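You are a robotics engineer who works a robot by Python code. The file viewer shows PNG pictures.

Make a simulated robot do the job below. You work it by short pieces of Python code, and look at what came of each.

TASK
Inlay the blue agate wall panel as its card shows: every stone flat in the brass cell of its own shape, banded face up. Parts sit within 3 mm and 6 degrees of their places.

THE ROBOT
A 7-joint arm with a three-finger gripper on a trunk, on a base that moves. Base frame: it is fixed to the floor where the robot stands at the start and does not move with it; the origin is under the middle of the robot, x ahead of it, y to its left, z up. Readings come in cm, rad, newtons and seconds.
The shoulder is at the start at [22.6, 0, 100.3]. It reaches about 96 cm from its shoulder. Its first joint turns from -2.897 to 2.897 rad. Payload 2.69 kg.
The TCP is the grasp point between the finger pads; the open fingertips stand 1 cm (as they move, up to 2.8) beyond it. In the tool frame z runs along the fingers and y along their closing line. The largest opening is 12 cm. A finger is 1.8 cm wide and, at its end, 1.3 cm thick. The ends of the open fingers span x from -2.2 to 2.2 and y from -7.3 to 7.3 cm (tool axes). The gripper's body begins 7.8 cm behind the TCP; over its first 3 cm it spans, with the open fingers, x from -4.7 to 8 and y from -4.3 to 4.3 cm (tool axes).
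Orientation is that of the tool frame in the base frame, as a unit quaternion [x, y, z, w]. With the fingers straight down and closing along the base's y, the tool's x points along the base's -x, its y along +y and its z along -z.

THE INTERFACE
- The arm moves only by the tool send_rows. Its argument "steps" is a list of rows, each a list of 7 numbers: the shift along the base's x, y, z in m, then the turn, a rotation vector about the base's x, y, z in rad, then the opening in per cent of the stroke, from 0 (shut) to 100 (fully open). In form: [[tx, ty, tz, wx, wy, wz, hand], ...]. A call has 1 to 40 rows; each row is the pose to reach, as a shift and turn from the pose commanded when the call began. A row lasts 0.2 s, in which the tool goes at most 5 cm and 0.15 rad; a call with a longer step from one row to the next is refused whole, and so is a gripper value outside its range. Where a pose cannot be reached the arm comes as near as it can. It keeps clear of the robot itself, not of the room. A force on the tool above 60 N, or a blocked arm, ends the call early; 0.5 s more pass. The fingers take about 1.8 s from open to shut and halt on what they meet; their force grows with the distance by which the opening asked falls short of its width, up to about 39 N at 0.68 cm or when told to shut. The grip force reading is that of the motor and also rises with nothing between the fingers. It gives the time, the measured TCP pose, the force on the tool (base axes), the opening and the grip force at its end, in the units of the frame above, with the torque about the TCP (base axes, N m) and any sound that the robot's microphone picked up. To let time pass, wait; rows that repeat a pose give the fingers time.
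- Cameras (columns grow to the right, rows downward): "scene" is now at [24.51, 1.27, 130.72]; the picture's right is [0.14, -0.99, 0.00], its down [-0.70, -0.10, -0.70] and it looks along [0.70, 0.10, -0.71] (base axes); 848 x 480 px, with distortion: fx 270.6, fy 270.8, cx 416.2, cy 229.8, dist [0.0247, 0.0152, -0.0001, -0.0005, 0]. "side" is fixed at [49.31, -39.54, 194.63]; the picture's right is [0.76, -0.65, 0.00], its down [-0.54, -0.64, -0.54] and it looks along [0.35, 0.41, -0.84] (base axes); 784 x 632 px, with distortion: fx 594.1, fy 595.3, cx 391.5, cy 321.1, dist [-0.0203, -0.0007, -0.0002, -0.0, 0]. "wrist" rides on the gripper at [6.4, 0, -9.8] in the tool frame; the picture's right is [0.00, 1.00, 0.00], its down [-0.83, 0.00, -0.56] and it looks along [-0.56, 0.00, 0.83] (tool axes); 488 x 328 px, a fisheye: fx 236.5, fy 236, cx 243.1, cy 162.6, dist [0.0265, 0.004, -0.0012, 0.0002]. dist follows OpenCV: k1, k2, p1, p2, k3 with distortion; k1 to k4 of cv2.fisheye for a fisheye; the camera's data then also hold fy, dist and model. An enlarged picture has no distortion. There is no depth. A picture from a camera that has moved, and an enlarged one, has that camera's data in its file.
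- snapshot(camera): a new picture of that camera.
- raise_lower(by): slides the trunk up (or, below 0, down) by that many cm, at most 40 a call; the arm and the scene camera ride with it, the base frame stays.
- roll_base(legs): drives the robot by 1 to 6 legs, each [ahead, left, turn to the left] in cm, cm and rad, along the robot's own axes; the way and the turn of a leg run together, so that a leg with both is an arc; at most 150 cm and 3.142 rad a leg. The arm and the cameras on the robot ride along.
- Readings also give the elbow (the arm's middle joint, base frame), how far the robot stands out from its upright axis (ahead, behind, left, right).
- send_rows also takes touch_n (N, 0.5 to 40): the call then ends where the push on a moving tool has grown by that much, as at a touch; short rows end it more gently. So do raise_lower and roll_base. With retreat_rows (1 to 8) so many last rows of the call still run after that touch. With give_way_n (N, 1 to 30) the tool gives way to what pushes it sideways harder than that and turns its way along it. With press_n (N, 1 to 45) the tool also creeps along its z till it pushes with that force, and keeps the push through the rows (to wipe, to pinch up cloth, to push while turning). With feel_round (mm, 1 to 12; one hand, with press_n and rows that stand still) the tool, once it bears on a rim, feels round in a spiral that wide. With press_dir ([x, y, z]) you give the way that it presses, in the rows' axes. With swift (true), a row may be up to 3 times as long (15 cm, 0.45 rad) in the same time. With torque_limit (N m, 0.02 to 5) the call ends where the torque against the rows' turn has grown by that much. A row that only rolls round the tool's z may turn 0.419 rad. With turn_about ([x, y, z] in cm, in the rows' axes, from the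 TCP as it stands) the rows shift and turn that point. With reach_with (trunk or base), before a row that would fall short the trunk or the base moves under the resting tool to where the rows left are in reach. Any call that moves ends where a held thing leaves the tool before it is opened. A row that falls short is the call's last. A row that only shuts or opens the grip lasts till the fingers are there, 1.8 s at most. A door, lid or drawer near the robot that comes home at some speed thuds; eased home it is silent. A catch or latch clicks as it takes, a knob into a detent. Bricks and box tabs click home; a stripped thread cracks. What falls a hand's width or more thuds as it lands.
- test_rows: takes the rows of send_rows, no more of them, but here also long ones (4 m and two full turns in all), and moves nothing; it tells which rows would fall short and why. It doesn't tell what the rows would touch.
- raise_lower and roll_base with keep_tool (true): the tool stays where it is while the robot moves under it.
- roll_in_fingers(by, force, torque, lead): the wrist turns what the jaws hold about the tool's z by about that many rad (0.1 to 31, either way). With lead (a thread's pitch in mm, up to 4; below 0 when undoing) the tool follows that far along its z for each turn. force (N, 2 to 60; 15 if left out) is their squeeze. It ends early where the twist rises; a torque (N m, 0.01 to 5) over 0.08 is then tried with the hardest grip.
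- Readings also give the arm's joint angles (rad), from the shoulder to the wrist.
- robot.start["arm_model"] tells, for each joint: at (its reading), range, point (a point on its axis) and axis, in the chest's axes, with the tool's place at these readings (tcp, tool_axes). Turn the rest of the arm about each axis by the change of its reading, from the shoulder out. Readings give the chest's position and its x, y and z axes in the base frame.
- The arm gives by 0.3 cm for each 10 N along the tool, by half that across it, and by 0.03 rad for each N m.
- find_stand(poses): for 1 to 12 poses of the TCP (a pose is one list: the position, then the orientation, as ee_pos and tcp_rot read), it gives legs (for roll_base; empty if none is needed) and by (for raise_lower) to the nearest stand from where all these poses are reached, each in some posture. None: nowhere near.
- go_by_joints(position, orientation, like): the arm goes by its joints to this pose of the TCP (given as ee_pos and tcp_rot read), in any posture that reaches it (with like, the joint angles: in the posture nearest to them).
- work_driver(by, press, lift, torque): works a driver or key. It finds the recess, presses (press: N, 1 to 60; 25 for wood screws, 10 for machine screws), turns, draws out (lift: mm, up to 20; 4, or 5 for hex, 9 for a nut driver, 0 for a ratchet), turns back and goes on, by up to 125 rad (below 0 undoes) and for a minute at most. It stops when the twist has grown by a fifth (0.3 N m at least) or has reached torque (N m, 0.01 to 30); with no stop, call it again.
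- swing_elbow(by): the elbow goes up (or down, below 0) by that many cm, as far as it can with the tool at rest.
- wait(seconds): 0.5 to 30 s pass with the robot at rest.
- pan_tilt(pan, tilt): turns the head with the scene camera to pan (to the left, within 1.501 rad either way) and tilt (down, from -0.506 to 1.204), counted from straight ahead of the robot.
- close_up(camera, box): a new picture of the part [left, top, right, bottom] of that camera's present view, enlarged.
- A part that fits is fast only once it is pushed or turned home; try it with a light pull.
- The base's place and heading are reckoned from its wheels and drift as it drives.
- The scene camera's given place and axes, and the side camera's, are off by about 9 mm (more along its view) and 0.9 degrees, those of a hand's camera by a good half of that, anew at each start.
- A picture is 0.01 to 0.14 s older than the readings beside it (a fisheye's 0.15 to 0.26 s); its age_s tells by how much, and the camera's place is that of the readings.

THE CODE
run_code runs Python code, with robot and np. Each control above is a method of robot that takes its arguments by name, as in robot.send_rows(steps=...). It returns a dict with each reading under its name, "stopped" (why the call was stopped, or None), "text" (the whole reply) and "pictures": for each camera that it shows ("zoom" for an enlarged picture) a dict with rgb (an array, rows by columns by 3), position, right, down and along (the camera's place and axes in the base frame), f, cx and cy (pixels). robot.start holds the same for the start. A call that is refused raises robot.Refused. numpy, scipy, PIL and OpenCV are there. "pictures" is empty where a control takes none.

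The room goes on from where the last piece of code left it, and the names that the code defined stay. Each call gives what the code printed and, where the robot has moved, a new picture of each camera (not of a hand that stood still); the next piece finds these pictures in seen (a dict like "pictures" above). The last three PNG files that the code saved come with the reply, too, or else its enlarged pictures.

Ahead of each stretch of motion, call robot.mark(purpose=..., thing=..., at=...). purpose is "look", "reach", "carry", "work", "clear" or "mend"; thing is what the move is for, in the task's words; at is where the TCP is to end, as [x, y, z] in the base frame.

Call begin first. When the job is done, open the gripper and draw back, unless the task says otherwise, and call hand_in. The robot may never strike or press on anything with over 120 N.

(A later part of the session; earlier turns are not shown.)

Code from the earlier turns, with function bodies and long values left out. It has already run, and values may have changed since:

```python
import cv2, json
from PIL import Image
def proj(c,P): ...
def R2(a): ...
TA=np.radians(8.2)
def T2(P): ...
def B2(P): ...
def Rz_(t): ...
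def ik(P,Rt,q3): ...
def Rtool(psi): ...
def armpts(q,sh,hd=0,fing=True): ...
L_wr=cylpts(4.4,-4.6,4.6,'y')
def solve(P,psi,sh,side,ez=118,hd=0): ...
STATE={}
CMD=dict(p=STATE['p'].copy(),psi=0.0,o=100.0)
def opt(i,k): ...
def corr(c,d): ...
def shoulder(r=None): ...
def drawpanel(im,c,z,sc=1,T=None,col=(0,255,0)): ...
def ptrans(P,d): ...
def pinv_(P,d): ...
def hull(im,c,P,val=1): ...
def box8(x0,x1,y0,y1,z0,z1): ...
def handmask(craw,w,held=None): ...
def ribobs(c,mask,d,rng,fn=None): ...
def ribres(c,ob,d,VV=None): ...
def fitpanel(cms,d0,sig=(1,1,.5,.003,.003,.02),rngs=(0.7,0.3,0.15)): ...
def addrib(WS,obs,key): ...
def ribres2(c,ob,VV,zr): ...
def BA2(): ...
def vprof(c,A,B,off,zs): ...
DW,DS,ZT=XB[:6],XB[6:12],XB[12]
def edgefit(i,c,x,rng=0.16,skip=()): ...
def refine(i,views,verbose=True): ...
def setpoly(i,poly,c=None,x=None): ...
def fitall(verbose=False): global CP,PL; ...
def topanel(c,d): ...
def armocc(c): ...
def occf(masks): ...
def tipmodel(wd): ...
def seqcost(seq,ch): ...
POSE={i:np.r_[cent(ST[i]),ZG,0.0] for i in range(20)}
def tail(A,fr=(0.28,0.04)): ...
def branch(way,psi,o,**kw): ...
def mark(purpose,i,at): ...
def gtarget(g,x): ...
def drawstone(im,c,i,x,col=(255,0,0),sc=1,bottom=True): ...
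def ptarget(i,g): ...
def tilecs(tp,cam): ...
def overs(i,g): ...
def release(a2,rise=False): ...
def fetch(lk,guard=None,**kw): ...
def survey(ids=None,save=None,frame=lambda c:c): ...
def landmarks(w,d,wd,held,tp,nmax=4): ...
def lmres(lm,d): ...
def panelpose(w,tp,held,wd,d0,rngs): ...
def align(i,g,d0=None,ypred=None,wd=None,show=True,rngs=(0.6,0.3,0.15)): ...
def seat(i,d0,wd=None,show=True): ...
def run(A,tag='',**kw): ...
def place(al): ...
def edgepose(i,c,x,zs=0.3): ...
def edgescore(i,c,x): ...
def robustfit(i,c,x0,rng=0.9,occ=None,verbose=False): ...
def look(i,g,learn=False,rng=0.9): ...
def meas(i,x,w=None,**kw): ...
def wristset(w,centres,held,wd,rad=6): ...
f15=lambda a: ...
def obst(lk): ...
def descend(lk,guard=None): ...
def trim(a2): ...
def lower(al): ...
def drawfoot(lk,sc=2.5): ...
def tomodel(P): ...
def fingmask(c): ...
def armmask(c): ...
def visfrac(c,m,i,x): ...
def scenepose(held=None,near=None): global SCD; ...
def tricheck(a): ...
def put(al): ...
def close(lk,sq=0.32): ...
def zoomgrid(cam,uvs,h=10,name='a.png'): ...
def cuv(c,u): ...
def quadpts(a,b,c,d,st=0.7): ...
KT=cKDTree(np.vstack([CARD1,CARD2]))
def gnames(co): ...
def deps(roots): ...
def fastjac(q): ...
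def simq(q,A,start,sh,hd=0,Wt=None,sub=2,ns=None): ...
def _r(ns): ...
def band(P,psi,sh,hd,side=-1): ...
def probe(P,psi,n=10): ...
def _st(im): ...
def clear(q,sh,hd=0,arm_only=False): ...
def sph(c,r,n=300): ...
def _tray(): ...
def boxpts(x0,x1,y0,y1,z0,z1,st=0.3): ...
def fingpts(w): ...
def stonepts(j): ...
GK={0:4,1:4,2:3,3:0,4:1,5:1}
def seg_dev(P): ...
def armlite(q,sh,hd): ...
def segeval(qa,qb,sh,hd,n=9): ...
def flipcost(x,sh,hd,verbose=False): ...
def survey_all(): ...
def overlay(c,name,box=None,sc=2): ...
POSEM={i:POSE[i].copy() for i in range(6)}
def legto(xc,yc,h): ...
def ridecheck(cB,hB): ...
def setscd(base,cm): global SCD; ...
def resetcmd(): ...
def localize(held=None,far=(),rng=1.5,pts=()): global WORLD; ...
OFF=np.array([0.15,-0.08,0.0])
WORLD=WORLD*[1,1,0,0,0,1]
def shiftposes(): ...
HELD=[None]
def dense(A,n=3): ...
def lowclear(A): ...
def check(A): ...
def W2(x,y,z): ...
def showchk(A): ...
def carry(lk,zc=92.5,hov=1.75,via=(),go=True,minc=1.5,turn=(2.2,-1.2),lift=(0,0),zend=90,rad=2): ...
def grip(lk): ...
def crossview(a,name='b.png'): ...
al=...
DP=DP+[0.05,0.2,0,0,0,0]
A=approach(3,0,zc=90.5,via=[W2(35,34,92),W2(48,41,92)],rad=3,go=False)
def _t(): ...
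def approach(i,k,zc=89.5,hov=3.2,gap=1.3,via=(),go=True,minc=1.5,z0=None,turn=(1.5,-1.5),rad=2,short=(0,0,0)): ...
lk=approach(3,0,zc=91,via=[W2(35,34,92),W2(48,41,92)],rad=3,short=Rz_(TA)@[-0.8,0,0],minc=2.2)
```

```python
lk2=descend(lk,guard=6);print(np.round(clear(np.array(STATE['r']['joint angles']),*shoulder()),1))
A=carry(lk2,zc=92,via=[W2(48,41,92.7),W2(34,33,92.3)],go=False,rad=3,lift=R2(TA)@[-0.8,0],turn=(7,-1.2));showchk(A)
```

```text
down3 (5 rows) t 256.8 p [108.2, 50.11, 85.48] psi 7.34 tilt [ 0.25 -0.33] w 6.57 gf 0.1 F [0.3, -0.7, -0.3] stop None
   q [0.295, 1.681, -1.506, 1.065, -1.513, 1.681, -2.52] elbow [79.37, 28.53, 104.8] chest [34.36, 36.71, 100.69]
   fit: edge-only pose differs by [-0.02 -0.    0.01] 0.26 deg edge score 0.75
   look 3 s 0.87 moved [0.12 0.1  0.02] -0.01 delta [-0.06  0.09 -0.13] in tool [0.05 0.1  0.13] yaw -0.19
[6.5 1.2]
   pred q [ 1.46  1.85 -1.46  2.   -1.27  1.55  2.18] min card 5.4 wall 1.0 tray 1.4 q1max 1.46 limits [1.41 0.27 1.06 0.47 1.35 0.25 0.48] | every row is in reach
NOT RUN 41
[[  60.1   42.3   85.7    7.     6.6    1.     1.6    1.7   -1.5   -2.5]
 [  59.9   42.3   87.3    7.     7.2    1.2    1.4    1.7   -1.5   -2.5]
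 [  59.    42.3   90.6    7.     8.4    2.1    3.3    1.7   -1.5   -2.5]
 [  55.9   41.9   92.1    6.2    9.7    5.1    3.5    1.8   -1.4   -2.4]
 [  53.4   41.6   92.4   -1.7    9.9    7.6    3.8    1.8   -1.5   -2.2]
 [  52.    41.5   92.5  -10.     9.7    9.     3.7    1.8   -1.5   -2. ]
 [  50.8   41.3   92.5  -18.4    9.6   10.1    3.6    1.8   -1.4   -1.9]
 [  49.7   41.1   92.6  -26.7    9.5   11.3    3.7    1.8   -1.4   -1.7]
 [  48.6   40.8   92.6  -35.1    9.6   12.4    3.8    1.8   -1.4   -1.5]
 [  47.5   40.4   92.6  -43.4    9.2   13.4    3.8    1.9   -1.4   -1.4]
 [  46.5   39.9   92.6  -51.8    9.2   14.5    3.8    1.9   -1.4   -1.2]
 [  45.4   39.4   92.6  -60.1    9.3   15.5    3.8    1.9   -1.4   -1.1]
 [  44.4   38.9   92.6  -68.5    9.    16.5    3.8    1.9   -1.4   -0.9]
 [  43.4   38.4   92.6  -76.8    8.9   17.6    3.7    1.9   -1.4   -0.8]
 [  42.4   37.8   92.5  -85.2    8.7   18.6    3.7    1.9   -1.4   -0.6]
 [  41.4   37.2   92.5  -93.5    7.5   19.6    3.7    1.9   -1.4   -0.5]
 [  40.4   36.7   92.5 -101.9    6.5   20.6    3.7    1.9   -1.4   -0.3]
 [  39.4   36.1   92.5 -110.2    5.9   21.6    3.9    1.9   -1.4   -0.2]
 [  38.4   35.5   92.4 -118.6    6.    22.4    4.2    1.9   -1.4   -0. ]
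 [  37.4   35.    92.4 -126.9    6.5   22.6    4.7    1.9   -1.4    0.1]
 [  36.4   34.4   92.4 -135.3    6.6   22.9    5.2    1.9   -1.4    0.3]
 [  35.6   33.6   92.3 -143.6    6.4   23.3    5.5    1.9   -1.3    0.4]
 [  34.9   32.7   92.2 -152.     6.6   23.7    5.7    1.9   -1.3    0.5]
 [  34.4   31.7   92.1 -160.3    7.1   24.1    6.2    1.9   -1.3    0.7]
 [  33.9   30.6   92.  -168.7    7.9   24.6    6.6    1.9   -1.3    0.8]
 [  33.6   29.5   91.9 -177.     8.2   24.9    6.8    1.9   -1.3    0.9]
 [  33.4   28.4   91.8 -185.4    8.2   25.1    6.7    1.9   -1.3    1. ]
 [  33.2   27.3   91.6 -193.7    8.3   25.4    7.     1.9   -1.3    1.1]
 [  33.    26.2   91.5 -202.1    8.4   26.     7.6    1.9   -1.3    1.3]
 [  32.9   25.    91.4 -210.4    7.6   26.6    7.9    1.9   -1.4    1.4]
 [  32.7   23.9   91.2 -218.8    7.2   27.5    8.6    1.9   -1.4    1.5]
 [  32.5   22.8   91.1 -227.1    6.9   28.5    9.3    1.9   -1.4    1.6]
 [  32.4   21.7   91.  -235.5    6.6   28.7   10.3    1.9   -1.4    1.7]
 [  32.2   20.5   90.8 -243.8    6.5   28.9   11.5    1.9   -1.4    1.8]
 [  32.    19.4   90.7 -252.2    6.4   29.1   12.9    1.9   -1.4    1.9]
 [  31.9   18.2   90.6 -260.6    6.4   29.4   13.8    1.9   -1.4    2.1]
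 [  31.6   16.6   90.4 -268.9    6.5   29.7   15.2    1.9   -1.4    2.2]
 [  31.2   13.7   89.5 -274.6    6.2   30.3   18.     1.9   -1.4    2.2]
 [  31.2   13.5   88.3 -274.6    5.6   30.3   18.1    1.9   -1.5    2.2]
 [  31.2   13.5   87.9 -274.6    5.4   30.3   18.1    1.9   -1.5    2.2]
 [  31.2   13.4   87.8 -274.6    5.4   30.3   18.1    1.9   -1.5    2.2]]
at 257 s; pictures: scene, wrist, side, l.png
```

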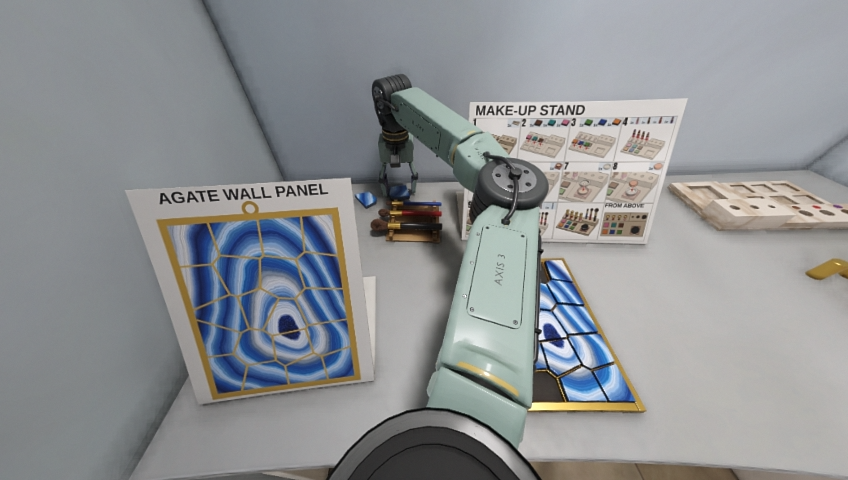

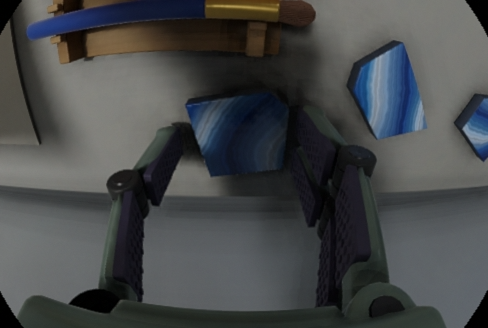

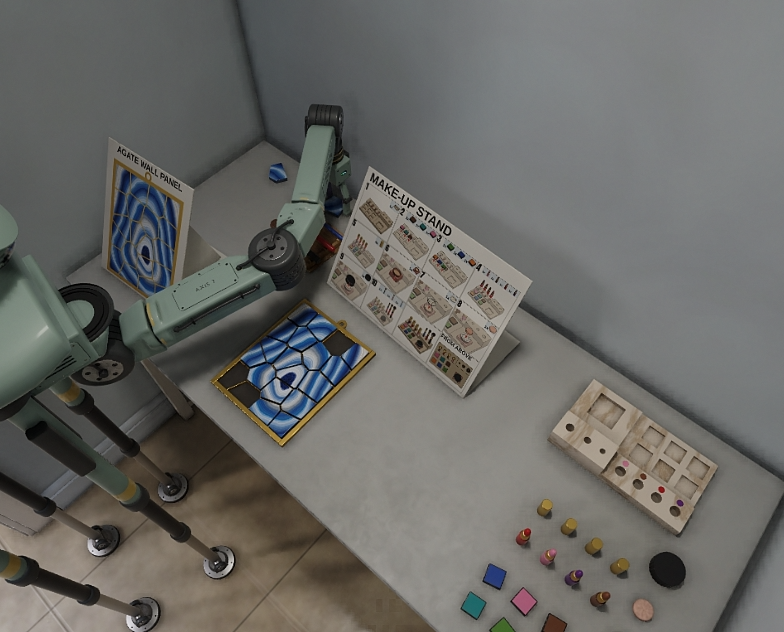

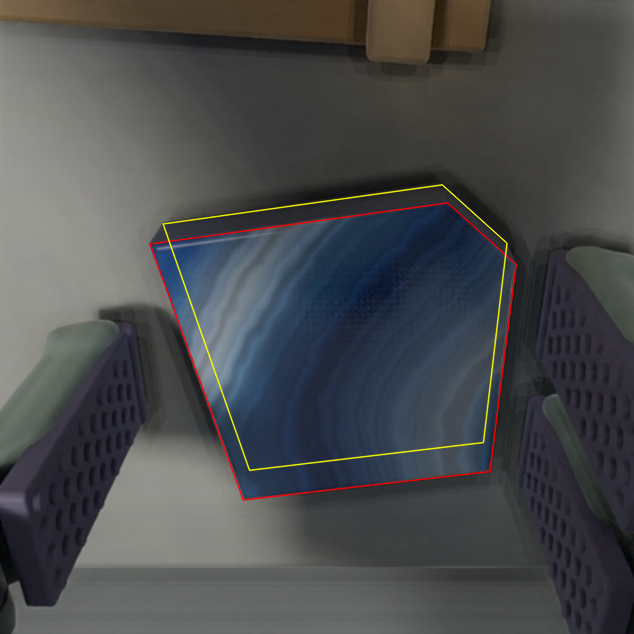

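```python
grip(lk2)
al=carry(lk2,zc=92,via=[W2(48,41,92.7),W2(34,33,92.3)],rad=3,lift=R2(TA)@[-0.4,0],turn=(4.5,-1.0))
if isinstance(al,dict): al=tricheck(al)
else: showchk(al)
```

```text
close3 (w 5.34) (1 rows) t 257.9 p [108.2, 50.12, 85.48] psi 7.34 tilt [ 0.13 -0.22] w 5.36 gf 15.1 F [-0.4, 0.1, -0.5] stop None
   q [0.295, 1.681, -1.506, 1.065, -1.511, 1.681, -2.52] elbow [79.37, 28.53, 104.8] chest [34.36, 36.71, 100.69]
   pred q [ 1.46  1.85 -1.46  2.   -1.27  1.55  2.18] min card 5.4 wall 0.9 tray 1.5 q1max 1.46 limits [1.41 0.27 1.06 0.47 1.35 0.26 0.48] | every row is in reach
carry3 (40 rows) t 266.1 p [83.41, 17.57, 87.77] psi 85.54 tilt [ 0.4 -0.1] w 5.36 gf 15.4 F [0.8, -0.3, -0.1] stop None
   q [1.471, 1.88, -1.478, 2.011, -1.258, 1.515, 2.166] elbow [50.26, 2.73, 112.44] chest [34.36, 36.71, 100.72]
   fit: edge-only pose differs by [-0.01 -0.02  0.01] 0.43 deg edge score 0.90
   landmarks [4, 11, 8] rms 0.019 ribs 12
   stone s 0.87 in tool [0.02 0.   2.42] yaw 0.01 tilt [-0.79  0.53] depth 0.30 edges +0.04 -0.01 +0.17 +0.02 +0.02 +0.00 -0.02 +0.00 -0.02
   panel [-0.27 -0.12 -0.04] [ 0.03 -0.05  0.2 ] n 36 rms 0.028 sd mm [0.11 0.1  0.24] => delta [ 0.01  0.08 -1.84] yaw -0.04
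      side 0.4 s 0.86 at this height: [0.06 0.19] -0.24
      wrist s 0.87 at this height: [0.01 0.08] 0.02
   combined delta [ 0.04  0.14 -1.81] yaw -0.09
at 266 s; pictures: scene, wrist, side, a.png
```

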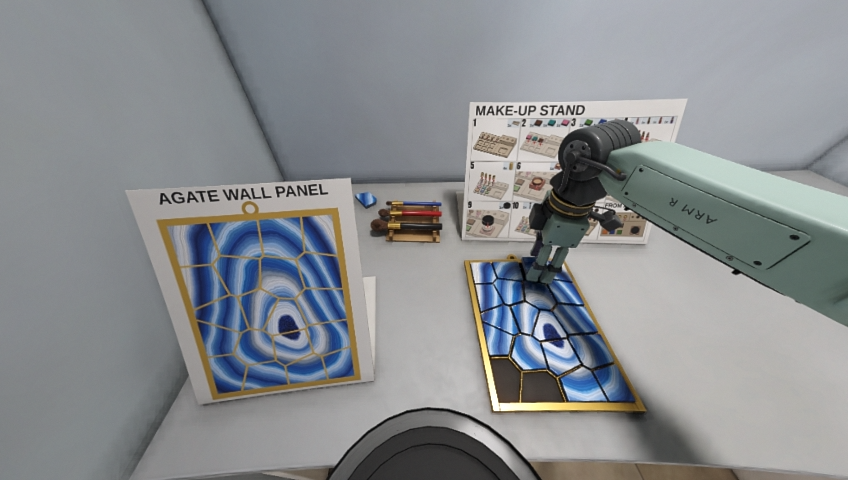

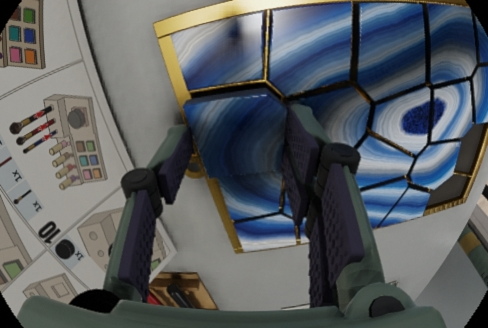

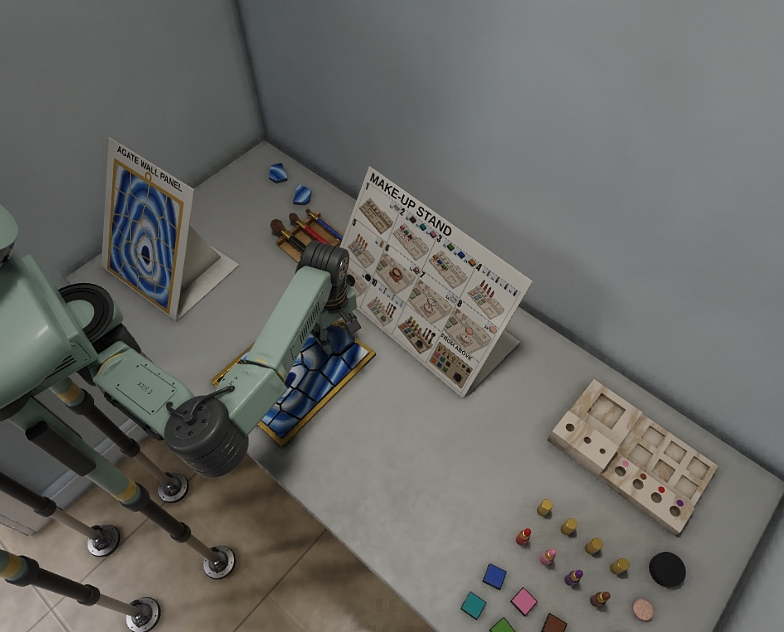

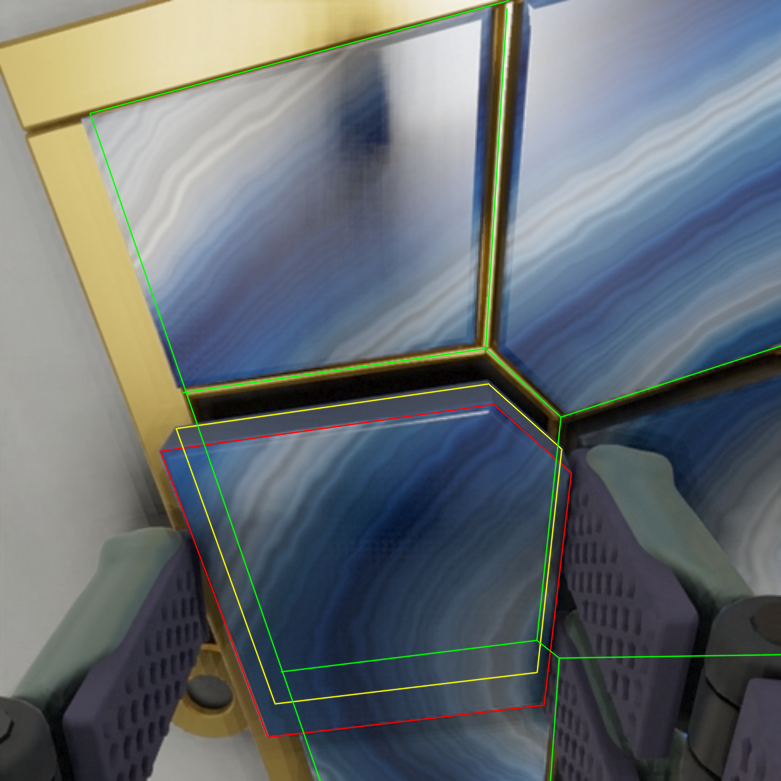

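```python
se=put(al)
```

```text
fingers over [4, 1] stop 0.41 above the seat
lower3 (7 rows) t 268.0 p [83.52, 17.64, 86.52] psi 85.70 tilt [ 0.32 -0.01] w 5.36 gf 15.5 F [0.7, -0.2, -1.1] stop stopped in row 7: the force on the tool changed by as much as was asked; the commanded pose now lies on the row's line, as far along as the tool got
   q [1.466, 1.868, -1.503, 2.021, -1.278, 1.497, 2.173] elbow [50.56, 2.57, 111.72] chest [34.36, 36.71, 100.72]
   fit: edge-only pose differs by [-0.01 -0.04  0.06] -0.09 deg edge score 0.86
   landmarks [4, 11, 8] rms 0.017 ribs 12
   stone s 0.87 in tool [0.02 0.   2.41] yaw 0.00 tilt [-0.52  0.64] depth 0.31 edges +0.04 +0.04 +0.00 +0.02 +0.02 +0.00 +0.02 +0.00 -0.02
   panel [-0.29  0.03  0.28] [-0.09 -0.    0.09] n 36 rms 0.026 sd mm [0.11 0.11 0.23] => delta [ 0.   -0.05 -0.45] yaw -0.11
      side 0.4 s 0.87 at this height: [-0.03 -0.06] -0.21
      wrist s 0.87 at this height: [ 0.   -0.05] -0.11
   combined delta [-0.02 -0.05 -0.47] yaw -0.14
release3 (5 rows) t 269.4 p [83.66, 17.73, 88.11] psi 85.70 tilt [ 0.32 -0.01] w 6.12 gf 0.1 F [-0.1, 1.0, -1.0] stop None
   q [1.47, 1.885, -1.475, 2.009, -1.25, 1.517, 2.166] elbow [50.45, 2.73, 112.1] chest [34.36, 36.71, 100.72]
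   fit: edge-only pose differs by [ 0.01 -0.08  0.08] 0.18 deg edge score 0.64
   landmarks [4, 11, 8] rms 0.017 ribs 17
   seat 3: s 0.92 offset [-0.02 -0.01  0.03] yaw -0.16 tilt [-0.24  0.59] n 41 0.024 panel [-0.22  0.01  0.22] 0.1
at 269 s; pictures: scene, wrist, side, a.png, b.png
```

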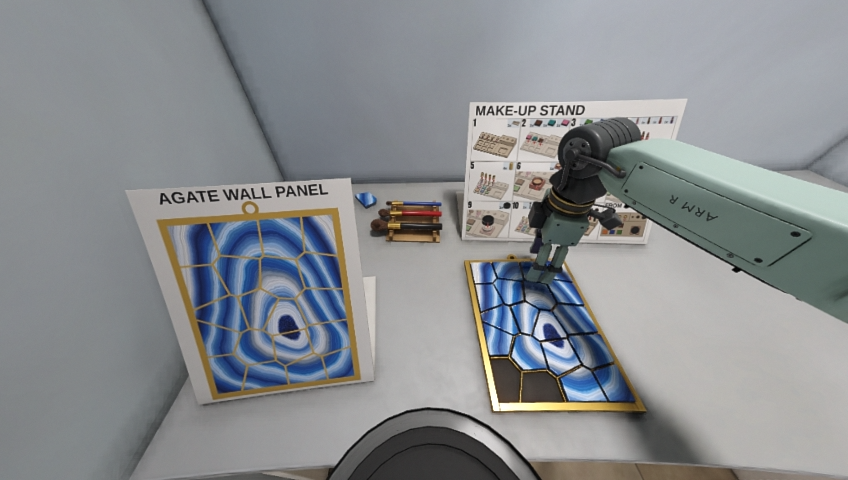

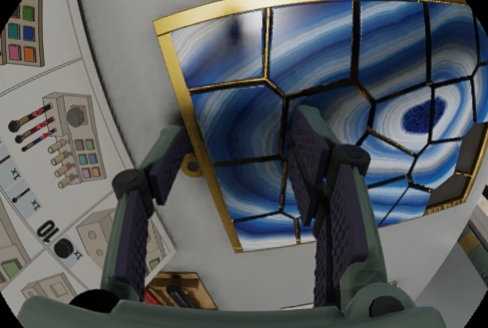

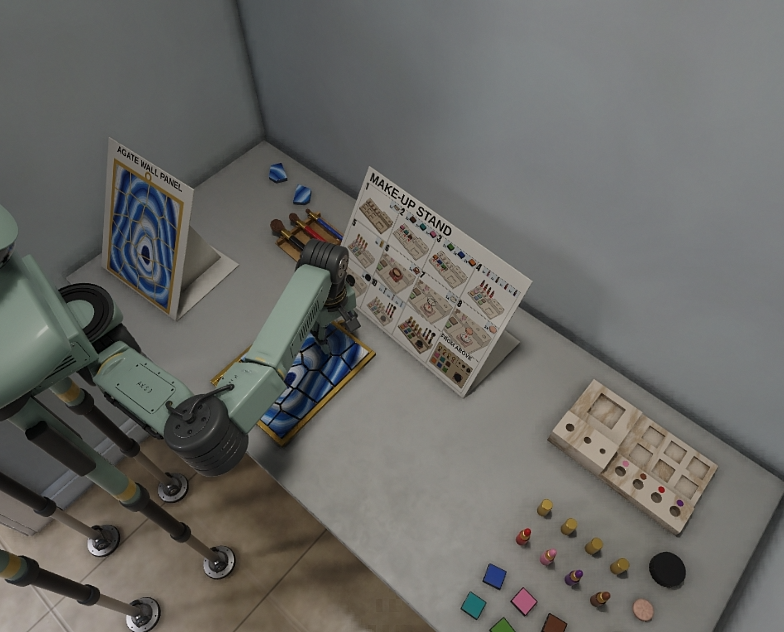

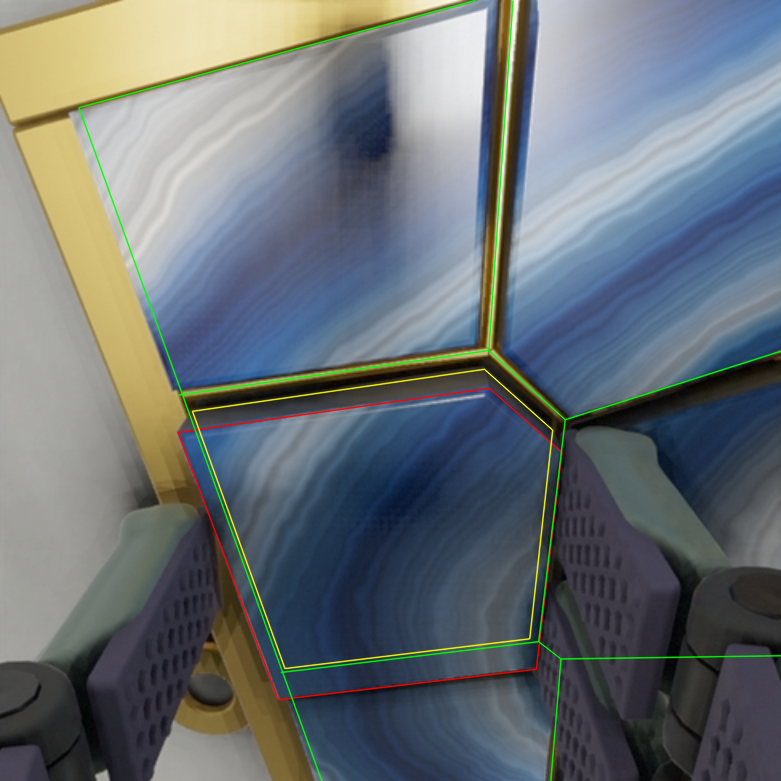

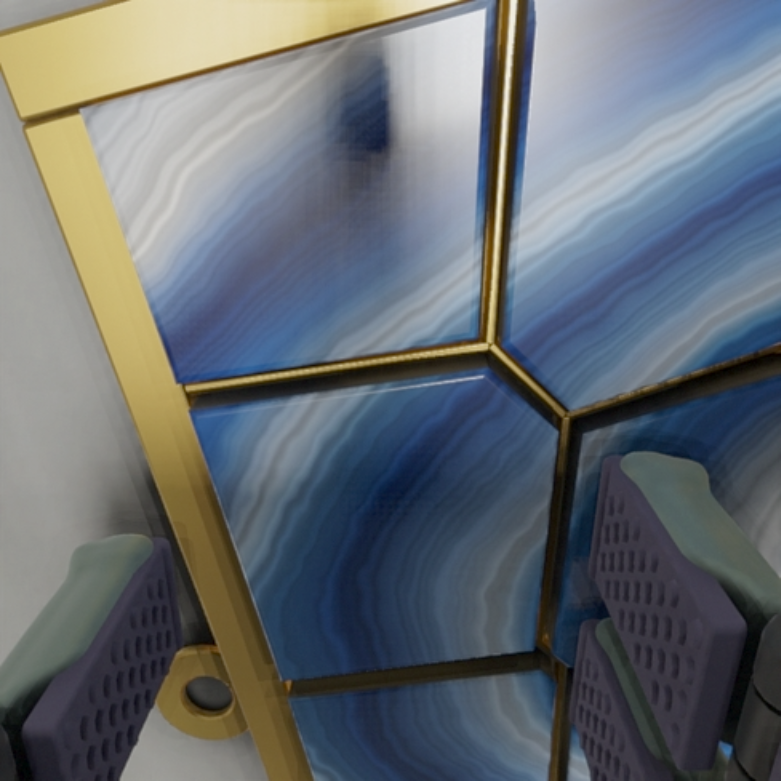

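```python
A=approach(0,4,zc=90.5,via=[W2(34,33,92),W2(47,46,92)],rad=3,go=False);showchk(A)
def _t():
    sh,hd=shoulder();g=opt(0,4);tg,psi=gtarget(g,POSE[0]);B=np.vstack([A,A[-1]-[0,0,1.6,0,0],A[-1]-[0,0,3.2,0,0]]);check(B);q=STATE['chk'][2][-1]
    for n,p in zip(['up','el','br','fa','wr','h','f'],armpts(q,sh-OFF,hd)): d,j=KT.query(tomodel(p));print(n,d.min().round(1),T2(KT.data[j[d.argmin()]]))
    for q3 in(-1.3,-1.45,-1.6,-1.75,-1.9):
        q=ik(Rz_(-hd)@(tg-sh),Rtool(psi-hd),q3)[0];print(q,np.round(clear(q,sh,hd),1))
_t()
```

```text
pred q [-0.1   1.74 -1.54  0.86 -1.46  1.71 -0.26] min card 3.7 wall 3.1 tray 3.1 q1max 1.45 limits [1.41 0.27 1.03 0.47 1.4  0.27 0.75] | every row is in reach
NOT RUN 25
[[  31.4   14.4   89.3 -274.7    6.1   30.1   18.6    1.9   -1.4    2.2]
 [  31.8   17.8   90.  -272.5    6.2   29.4   15.4    1.9   -1.4    2.3]
 [  32.3   21.    90.5 -264.7    6.2   28.8   12.2    1.9   -1.4    2.2]
 [  32.6   23.5   90.8 -256.2    6.1   28.4    9.7    1.9   -1.4    2.1]
 [  33.    25.9   91.1 -247.8    6.2   28.     7.6    1.9   -1.4    2.1]
 [  33.3   28.3   91.4 -239.3    6.7   27.6    6.5    1.9   -1.3    2. ]
 [  33.7   30.8   91.7 -230.8    8.4   27.2    6.2    1.9   -1.3    1.9]
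 [  34.8   33.    91.9 -222.4    8.8   25.8    6.1    1.9   -1.3    1.8]
 [  36.2   35.    92.  -213.9    7.9   23.6    5.8    1.9   -1.3    1.7]
 [  37.9   36.8   92.  -205.4    7.8   21.3    5.2    1.8   -1.4    1.6]
 [  39.6   38.6   92.  -197.     8.3   19.1    4.6    1.8   -1.4    1.4]
 [  41.3   40.3   92.  -188.5    9.    17.2    3.8    1.8   -1.4    1.3]
 [  43.1   42.1   92.  -180.    10.2   15.4    3.1    1.8   -1.4    1.1]
 [  44.8   43.8   92.  -171.6   11.9   13.7    3.1    1.8   -1.4    1. ]
 [  46.5   45.7   91.9 -163.1   13.2   12.     3.2    1.8   -1.4    0.8]
 [  48.    47.6   91.8 -154.6   13.3   10.5    3.7    1.8   -1.4    0.7]
 [  49.5   49.6   91.7 -146.2   13.3    9.3    3.5    1.8   -1.4    0.5]
 [  50.9   51.6   91.5 -137.7   13.1    8.3    3.7    1.8   -1.4    0.4]
 [  52.3   53.7   91.3 -129.2   11.9    7.5    5.2    1.8   -1.5    0.2]
 [  53.7   55.7   91.1 -120.8   10.6    6.9    7.3    1.8   -1.5    0. ]
 [  55.6   58.4   90.8 -112.9    8.7    5.4   10.4    1.8   -1.5   -0.2]
 [  57.5   61.3   90.2 -110.8    4.2    3.4   13.7    1.8   -1.5   -0.3]
 [  57.8   61.6   89.1 -110.8    3.9    3.2   13.8    1.7   -1.5   -0.3]
 [  57.8   61.7   88.7 -110.8    3.8    3.1   13.9    1.7   -1.5   -0.3]
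 [  57.8   61.7   88.7 -110.8    3.7    3.1   13.9    1.7   -1.5   -0.3]]
   pred q [-0.08  1.7  -1.55  0.9  -1.48  1.66 -0.25] min card 3.7 wall 3.1 tray 3.1 q1max 1.45 limits [1.41 0.27 1.01 0.47 1.38 0.27 0.75] | every row is in reach
up 7.1 [[21.53 46.03 99.68]]
el 4.2 [[ 27.77  46.58 109.94]]
br 6.7 [[ 27.77  46.58 109.94]]
fa 10.9 [[ 27.77  46.58 109.94]]
wr 24.8 [[ 26.7   59.51 109.94]]
h 24.5 [[29.42 59.28 84.64]]
f 22.7 [[30.12 62.17 82.19]]
[-0.1   1.58 -1.3   0.9  -1.74  1.79 -0.25] [5.7 3.1]
[-0.08  1.65 -1.45  0.9  -1.58  1.71 -0.24] [4.9 3.1]
[-0.08  1.72 -1.6   0.9  -1.43  1.64 -0.25] [4.1 3.1]
[-0.09  1.79 -1.75  0.9  -1.29  1.57 -0.26] [3.4 3.1]
[-0.11  1.86 -1.9   0.9  -1.14  1.51 -0.29] [2.8 3.1]
at 269 s; pictures: scene, wrist, side
```

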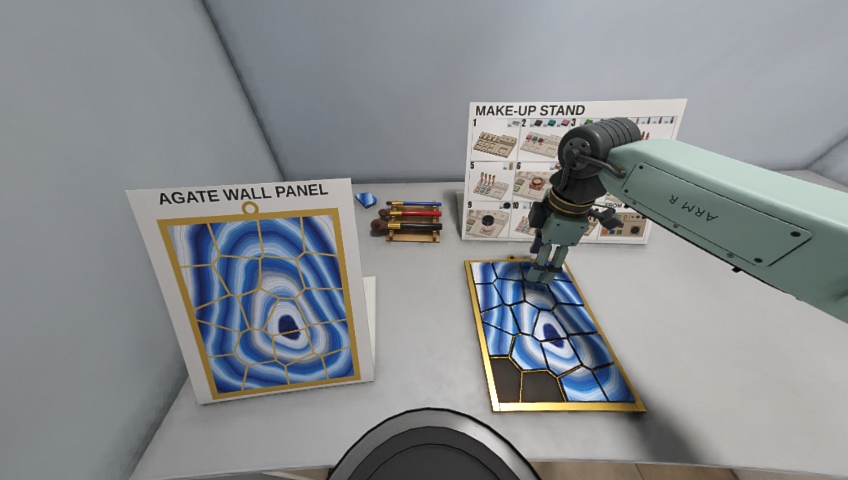

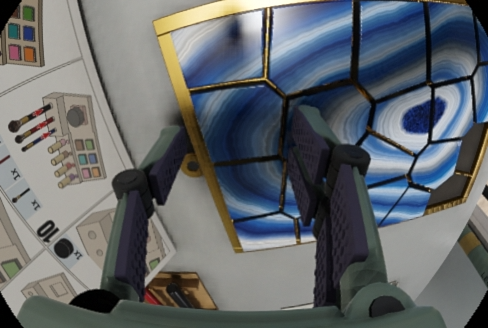

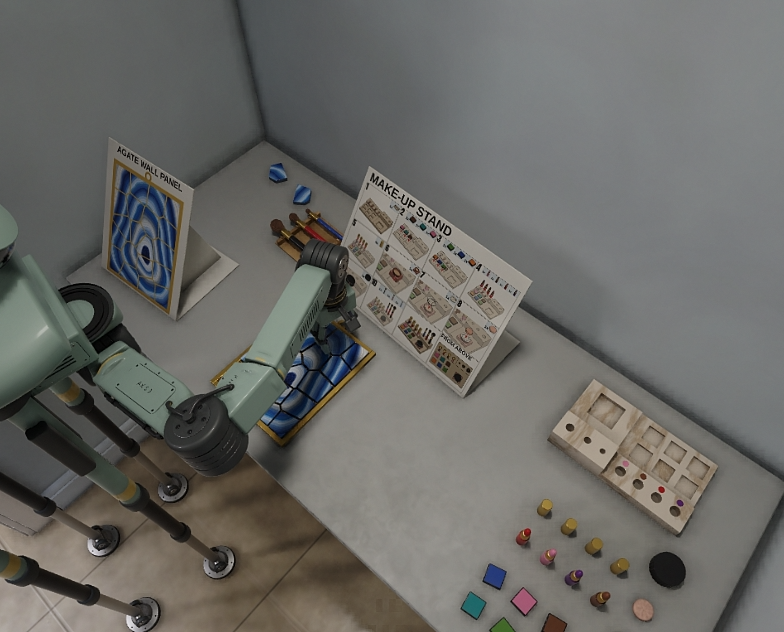

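```python
lk=approach(0,4,zc=91,via=[W2(34,33,92),W2(47,46,92)],rad=3,short=Rz_(TA)@[-0.5,-0.4,0],minc=2.5)
if isinstance(lk,dict): drawfoot(lk);survey()
else: showchk(lk)
```

```text
pred q [-0.07  1.74 -1.54  0.91 -1.45  1.7  -0.24] min card 4.7 wall 3.6 tray 3.1 q1max 1.45 limits [1.41 0.27 1.03 0.47 1.41 0.27 0.75] | every row is in reach
approach0 (25 rows) t 274.6 p [102.64, 68.67, 88.7] psi -110.36 tilt [-0.45  0.25] w 5.83 gf 0.0 F [0.4, -0.3, 0.7] stop None
   q [-0.058, 1.745, -1.534, 0.932, -1.443, 1.703, -0.243] elbow [79.79, 41.32, 107.17] chest [34.45, 36.78, 100.65]
   real clearance [5.  3.7]
   fit: edge-only pose differs by [0.02 0.07 0.08] -1.98 deg edge score 0.61
   look 0 s 0.42 moved [-0.19  0.03 -0.05] 0.22 delta [ 0.4   0.62 -3.26] in tool [0.72 0.17 3.26] yaw -0.24
   survey 19:(-0.05 -0.06 +0.5 s0.99) 10:(+0.06 +0.06 -0.3 s0.99) 8:(-0.02 +0.11 +0.1 s1.00) 13:(-0.03 -0.02 +0.0 s0.99) 9:(+0.08 +0.06 +0.3 s0.99) 6:(-0.06 -0.04 -0.1 s0.99) 16:(-0.00 -0.01 -0.4 s0.99) 18:(-0.04 +0.06 +0.1 s0.98) 15:(+0.01 -0.02 +0.4 s1.00) 17:(+0.10 -0.03 +0.4 s0.99) 11:(+0.04 -0.00 -0.9 s0.97) 7:(+0.03 +0.02 +0.5 s0.99) 12:(-0.08 +0.06 +0.2 s0.97) 14:(-0.01 -0.04 -0.3 s0.99) 4:(+0.10 -0.02 +0.3 s0.99) 5:(-0.08 -0.04 +0.7 s0.99) 1:(+0.06 -0.00 -1.2 s0.98) 3:(+0.01 +0.01 -0.1 s0.98)
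at 275 s; pictures: scene, wrist, side, l.png, b.png
```

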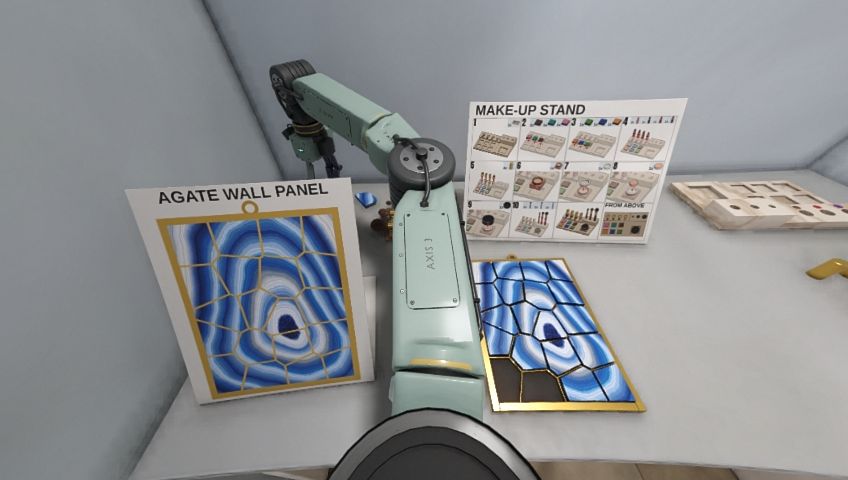

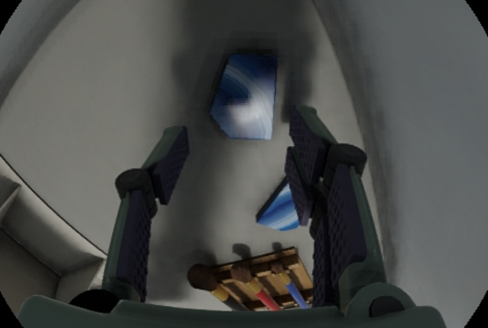

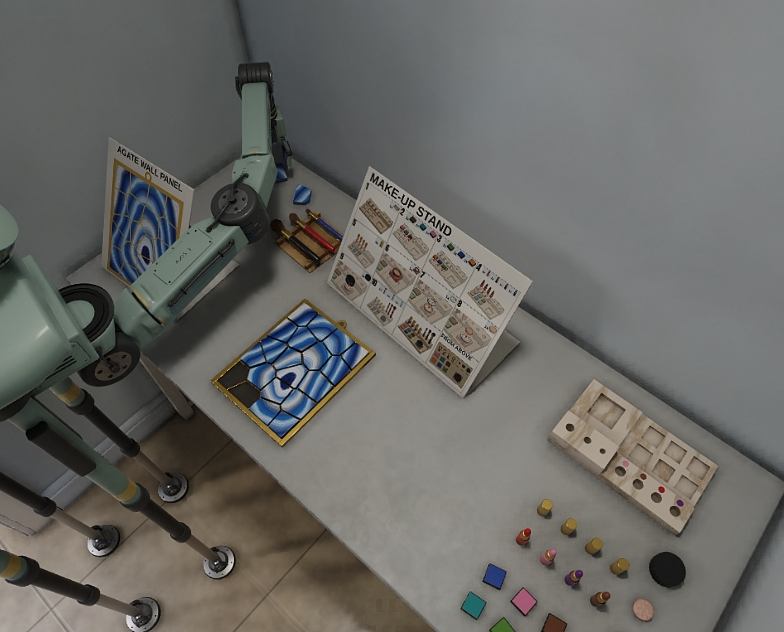

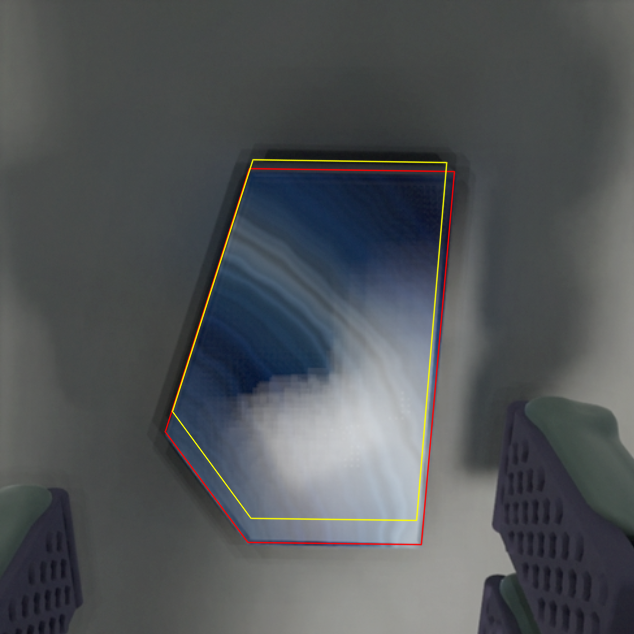

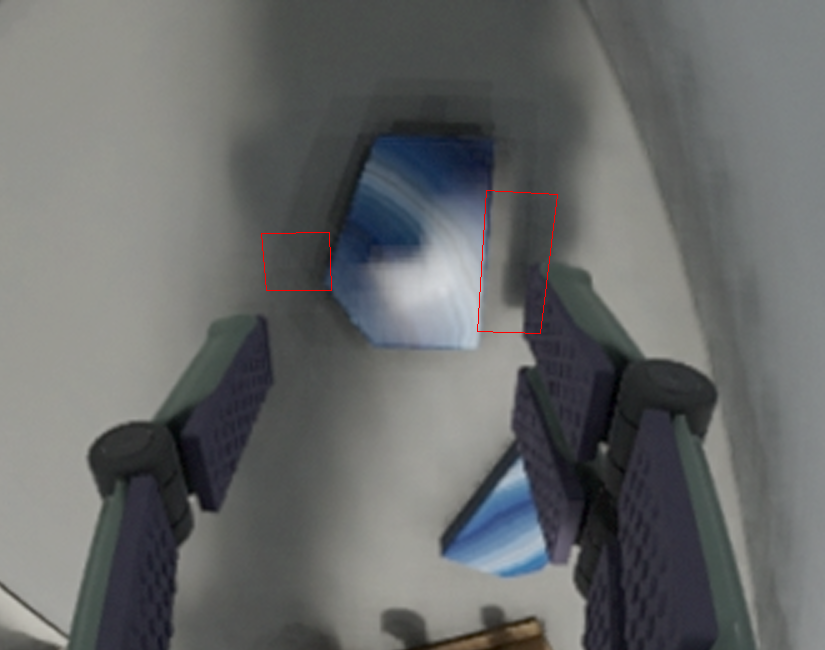

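```python
POSE[0]=lk['x'].copy();lk['s']=0.8
lk2=descend(lk);print(np.round(clear(np.array(STATE['r']['joint angles']),*shoulder()),1))
```

```text
down0 (5 rows) t 275.7 p [103.2, 69.16, 85.53] psi -110.52 tilt [-0.45  0.25] w 5.83 gf 0.0 F [0.3, 0.0, -0.5] stop None
   q [-0.073, 1.703, -1.559, 0.915, -1.466, 1.66, -0.248] elbow [80.22, 41.72, 105.32] chest [34.46, 36.77, 100.65]
   fit: edge-only pose differs by [-0.04 -0.01  0.02] 0.06 deg edge score 0.58
   look 0 s 0.74 moved [ 0.18 -0.1   0.02] -0.32 delta [ 0.05 -0.1  -0.09] in tool [-0.08  0.09  0.09] yaw -0.56
[4.6 3.1]
at 276 s; pictures: scene, wrist, side, l.png
```

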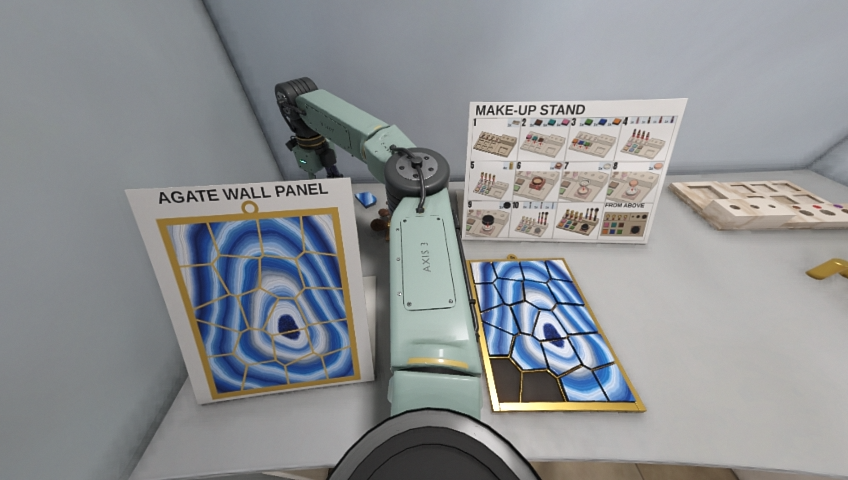

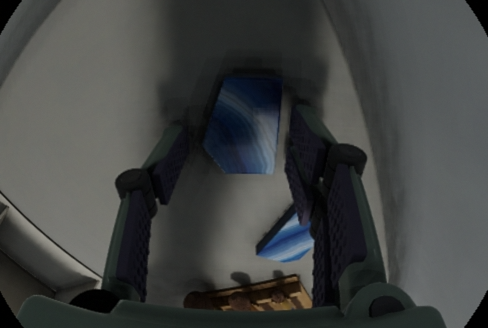

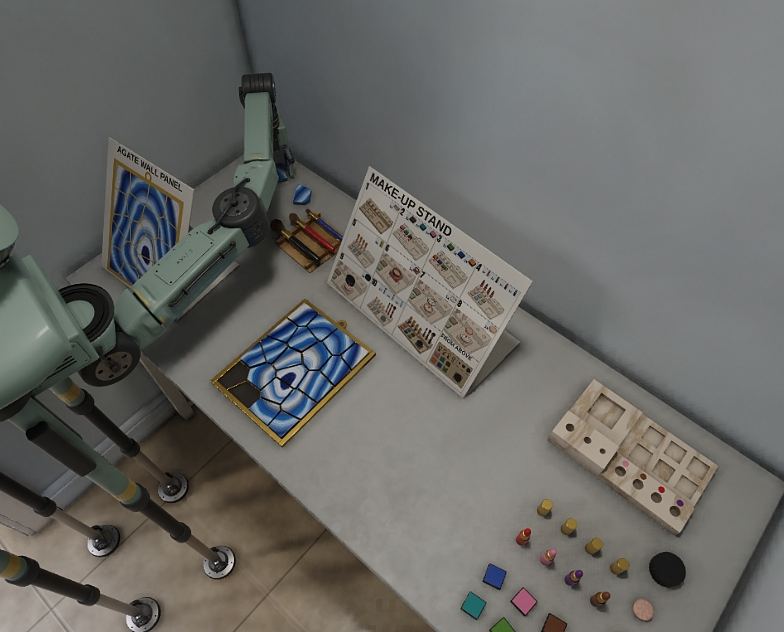

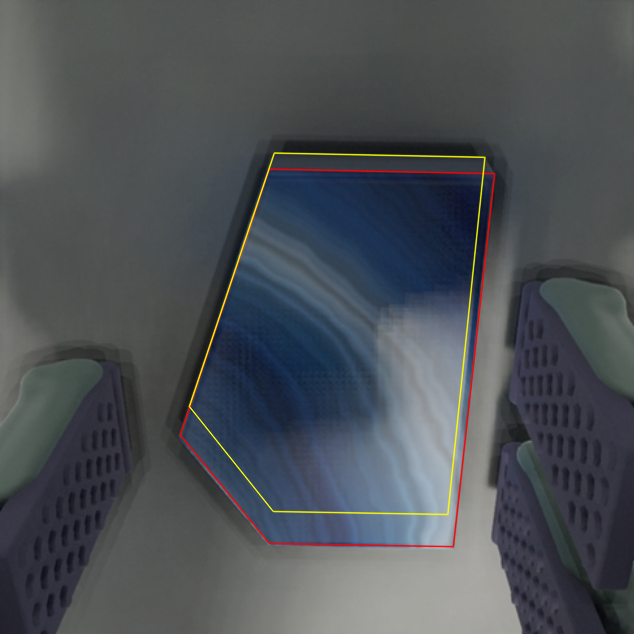

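```python
z=robot.close_up(camera='side',box=[0,400,260,632])['pictures']['zoom'];ZF=corr(z,DS);im=(255*(z['rgb']/255.)**0.7).astype(np.uint8).copy()
x_,y_,t_=STATE['r']['robot x, y, heading'];cnow=T2(tomodel([x_,y_,0]))[0];print('base now',cnow,np.degrees(t_-WORLD[5]-TA))
for c_,col in((cnow[:2],(0,255,0)),(np.array([-33.3,41.7]),(255,0,0))):
    cv2.polylines(im,[proj(ZF,B2(np.c_[c_+30.6*np.c_[np.cos(np.arange(0,6.3,.1)),np.sin(np.arange(0,6.3,.1))],np.zeros(63)])).astype(np.int32)],True,col,1)
cv2.polylines(im,[proj(ZF,B2([[5,74.3,0],[-70,74.3,0]])).astype(np.int32)],False,(255,255,0),1)
Image.fromarray(im).save('a.png')
def _t():
    sh,hd=shoulder();r0=np.linalg.norm(sh[:2]-[x_,y_]);print(r0)
    for xc,yc,h in((-33.3,41.7,-1.5),(-33.3,41.7,0),(-33,41.7,0),(-34,41.7,0),(-33,41.7,2)):
        hh=np.radians(h);s2=ptrans(B2([xc+r0*np.cos(hh),yc+r0*np.sin(hh),sh[2]]),WORLD)[0];h2=TA+hh+WORLD[5];row=[]
        for i in(0,2):
            tp,pp=ptarget(i,opt(i,GK[i]));q=solve(tp+OFF+[0,0,.3],pp,s2,-1,ez=106,hd=h2);row.append('place %d q1 %.2f q4 %.2f'%(i,q[0],q[3]))
        tg,psi=gtarget(opt(2,3),POSE[2])
        for dz in(0,5.5):
            b=[q for q in band(tg+[0,0,dz],psi,s2,h2) if 1.3<abs(q[2])<1.85];row.append('pick2 q4 %.2f c %.1f'%(b[0][3],min(clear(q,s2,h2)[0] for q in b)))
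        print(xc,yc,h,row)
_t()
```

```text
base now [-27.18  41.33   0.  ] -9.67832573365342
22.543064800139597
-33.3 41.7 -1.5 ['place 0 q1 1.86 q4 2.49', 'place 2 q1 2.03 q4 2.44', 'pick2 q4 0.78 c 5.2', 'pick2 q4 0.68 c 4.3']
-33.3 41.7 0 ['place 0 q1 1.95 q4 2.48', 'place 2 q1 2.06 q4 2.43', 'pick2 q4 0.79 c 5.1', 'pick2 q4 0.70 c 4.2']
-33 41.7 0 ['place 0 q1 1.96 q4 2.49', 'place 2 q1 2.07 q4 2.44', 'pick2 q4 0.81 c 5.5', 'pick2 q4 0.73 c 4.7']
-34 41.7 0 ['place 0 q1 1.92 q4 2.46', 'place 2 q1 2.03 q4 2.42', 'pick2 q4 0.72 c 3.8', 'pick2 q4 0.61 c 2.8']
-33 41.7 2 ['place 0 q1 2.00 q4 2.47', 'place 2 q1 2.11 q4 2.42', 'pick2 q4 0.82 c 5.3', 'pick2 q4 0.74 c 4.5']
at 276 s; pictures: a.png
```

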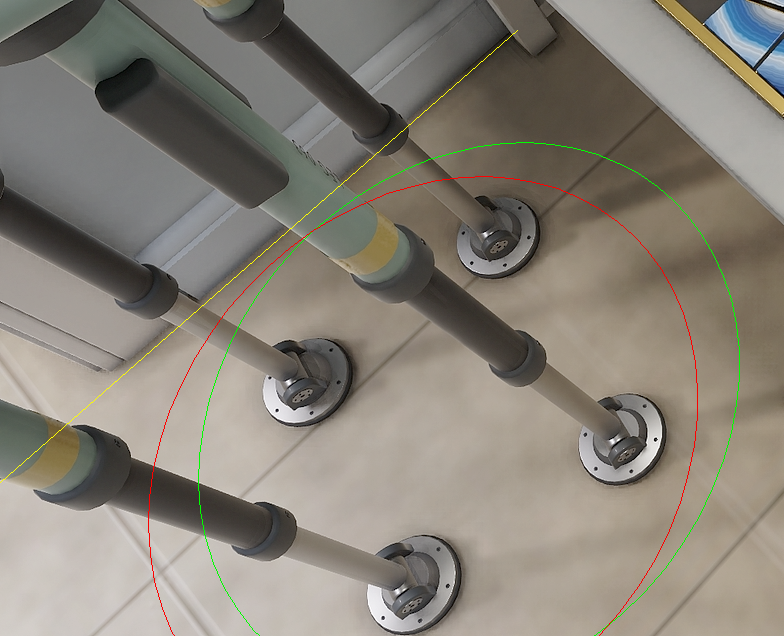

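```python
def _t():
    g=opt(0,4);HELD[0]=(0,g);tg,psi=ptarget(0,g)
    way=[[*(CMD['p'][:2]+R2(TA)@[-1.2,-1.0]),91.5],W2(46,47,93),W2(34,35,92.3),W2(19.5,24.5,90.5)]
    A=branch(way,psi,(g['w']-0.32)/12*100,turn=(3,-1.2),rad=3,wmax=0.149,ramp=1.5);A[:,4]=(g['w']-0.32)/12*100
    return np.vstack([[*(CMD['p']+[0,0,0.2]),CMD['psi'],A[0,4]],A]),tg
A,tg=_t();cl=check(A);print(len(A));assert cl[0]>2.5
grip(lk2);A,tg=_t();mark('carry',0,tg);r=run(A,'carry0')
```

```text
pred q [ 1.57  1.7  -1.14  2.46 -1.15  1.74 -2.36] min card 4.3 wall 3.1 tray 3.0 q1max 1.57 limits [1.29 0.36 1.   0.11 1.39 0.25 0.64] | every row is in reach
20
close0 (w 4.42) (1 rows) t 276.8 p [102.91, 69.3, 85.61] psi -110.78 tilt [-0.13  0.19] w 4.4 gf 14.6 F [0.5, 0.5, 0.1] stop None
   q [-0.072, 1.703, -1.559, 0.92, -1.466, 1.66, -0.239] elbow [79.72, 41.58, 105.62] chest [34.46, 36.77, 100.65]
carry0 (20 rows) t 281.2 p [70.33, 26.85, 90.56] psi 8.60 tilt [-0.22 -0.13] w 4.42 gf 14.7 F [0.4, -1.4, -0.6] stop None
   q [1.585, 1.712, -1.145, 2.457, -1.147, 1.724, -2.386] elbow [46.35, 0.66, 107.3] chest [34.45, 36.77, 100.67]
at 281 s; pictures: scene, wrist, side
```

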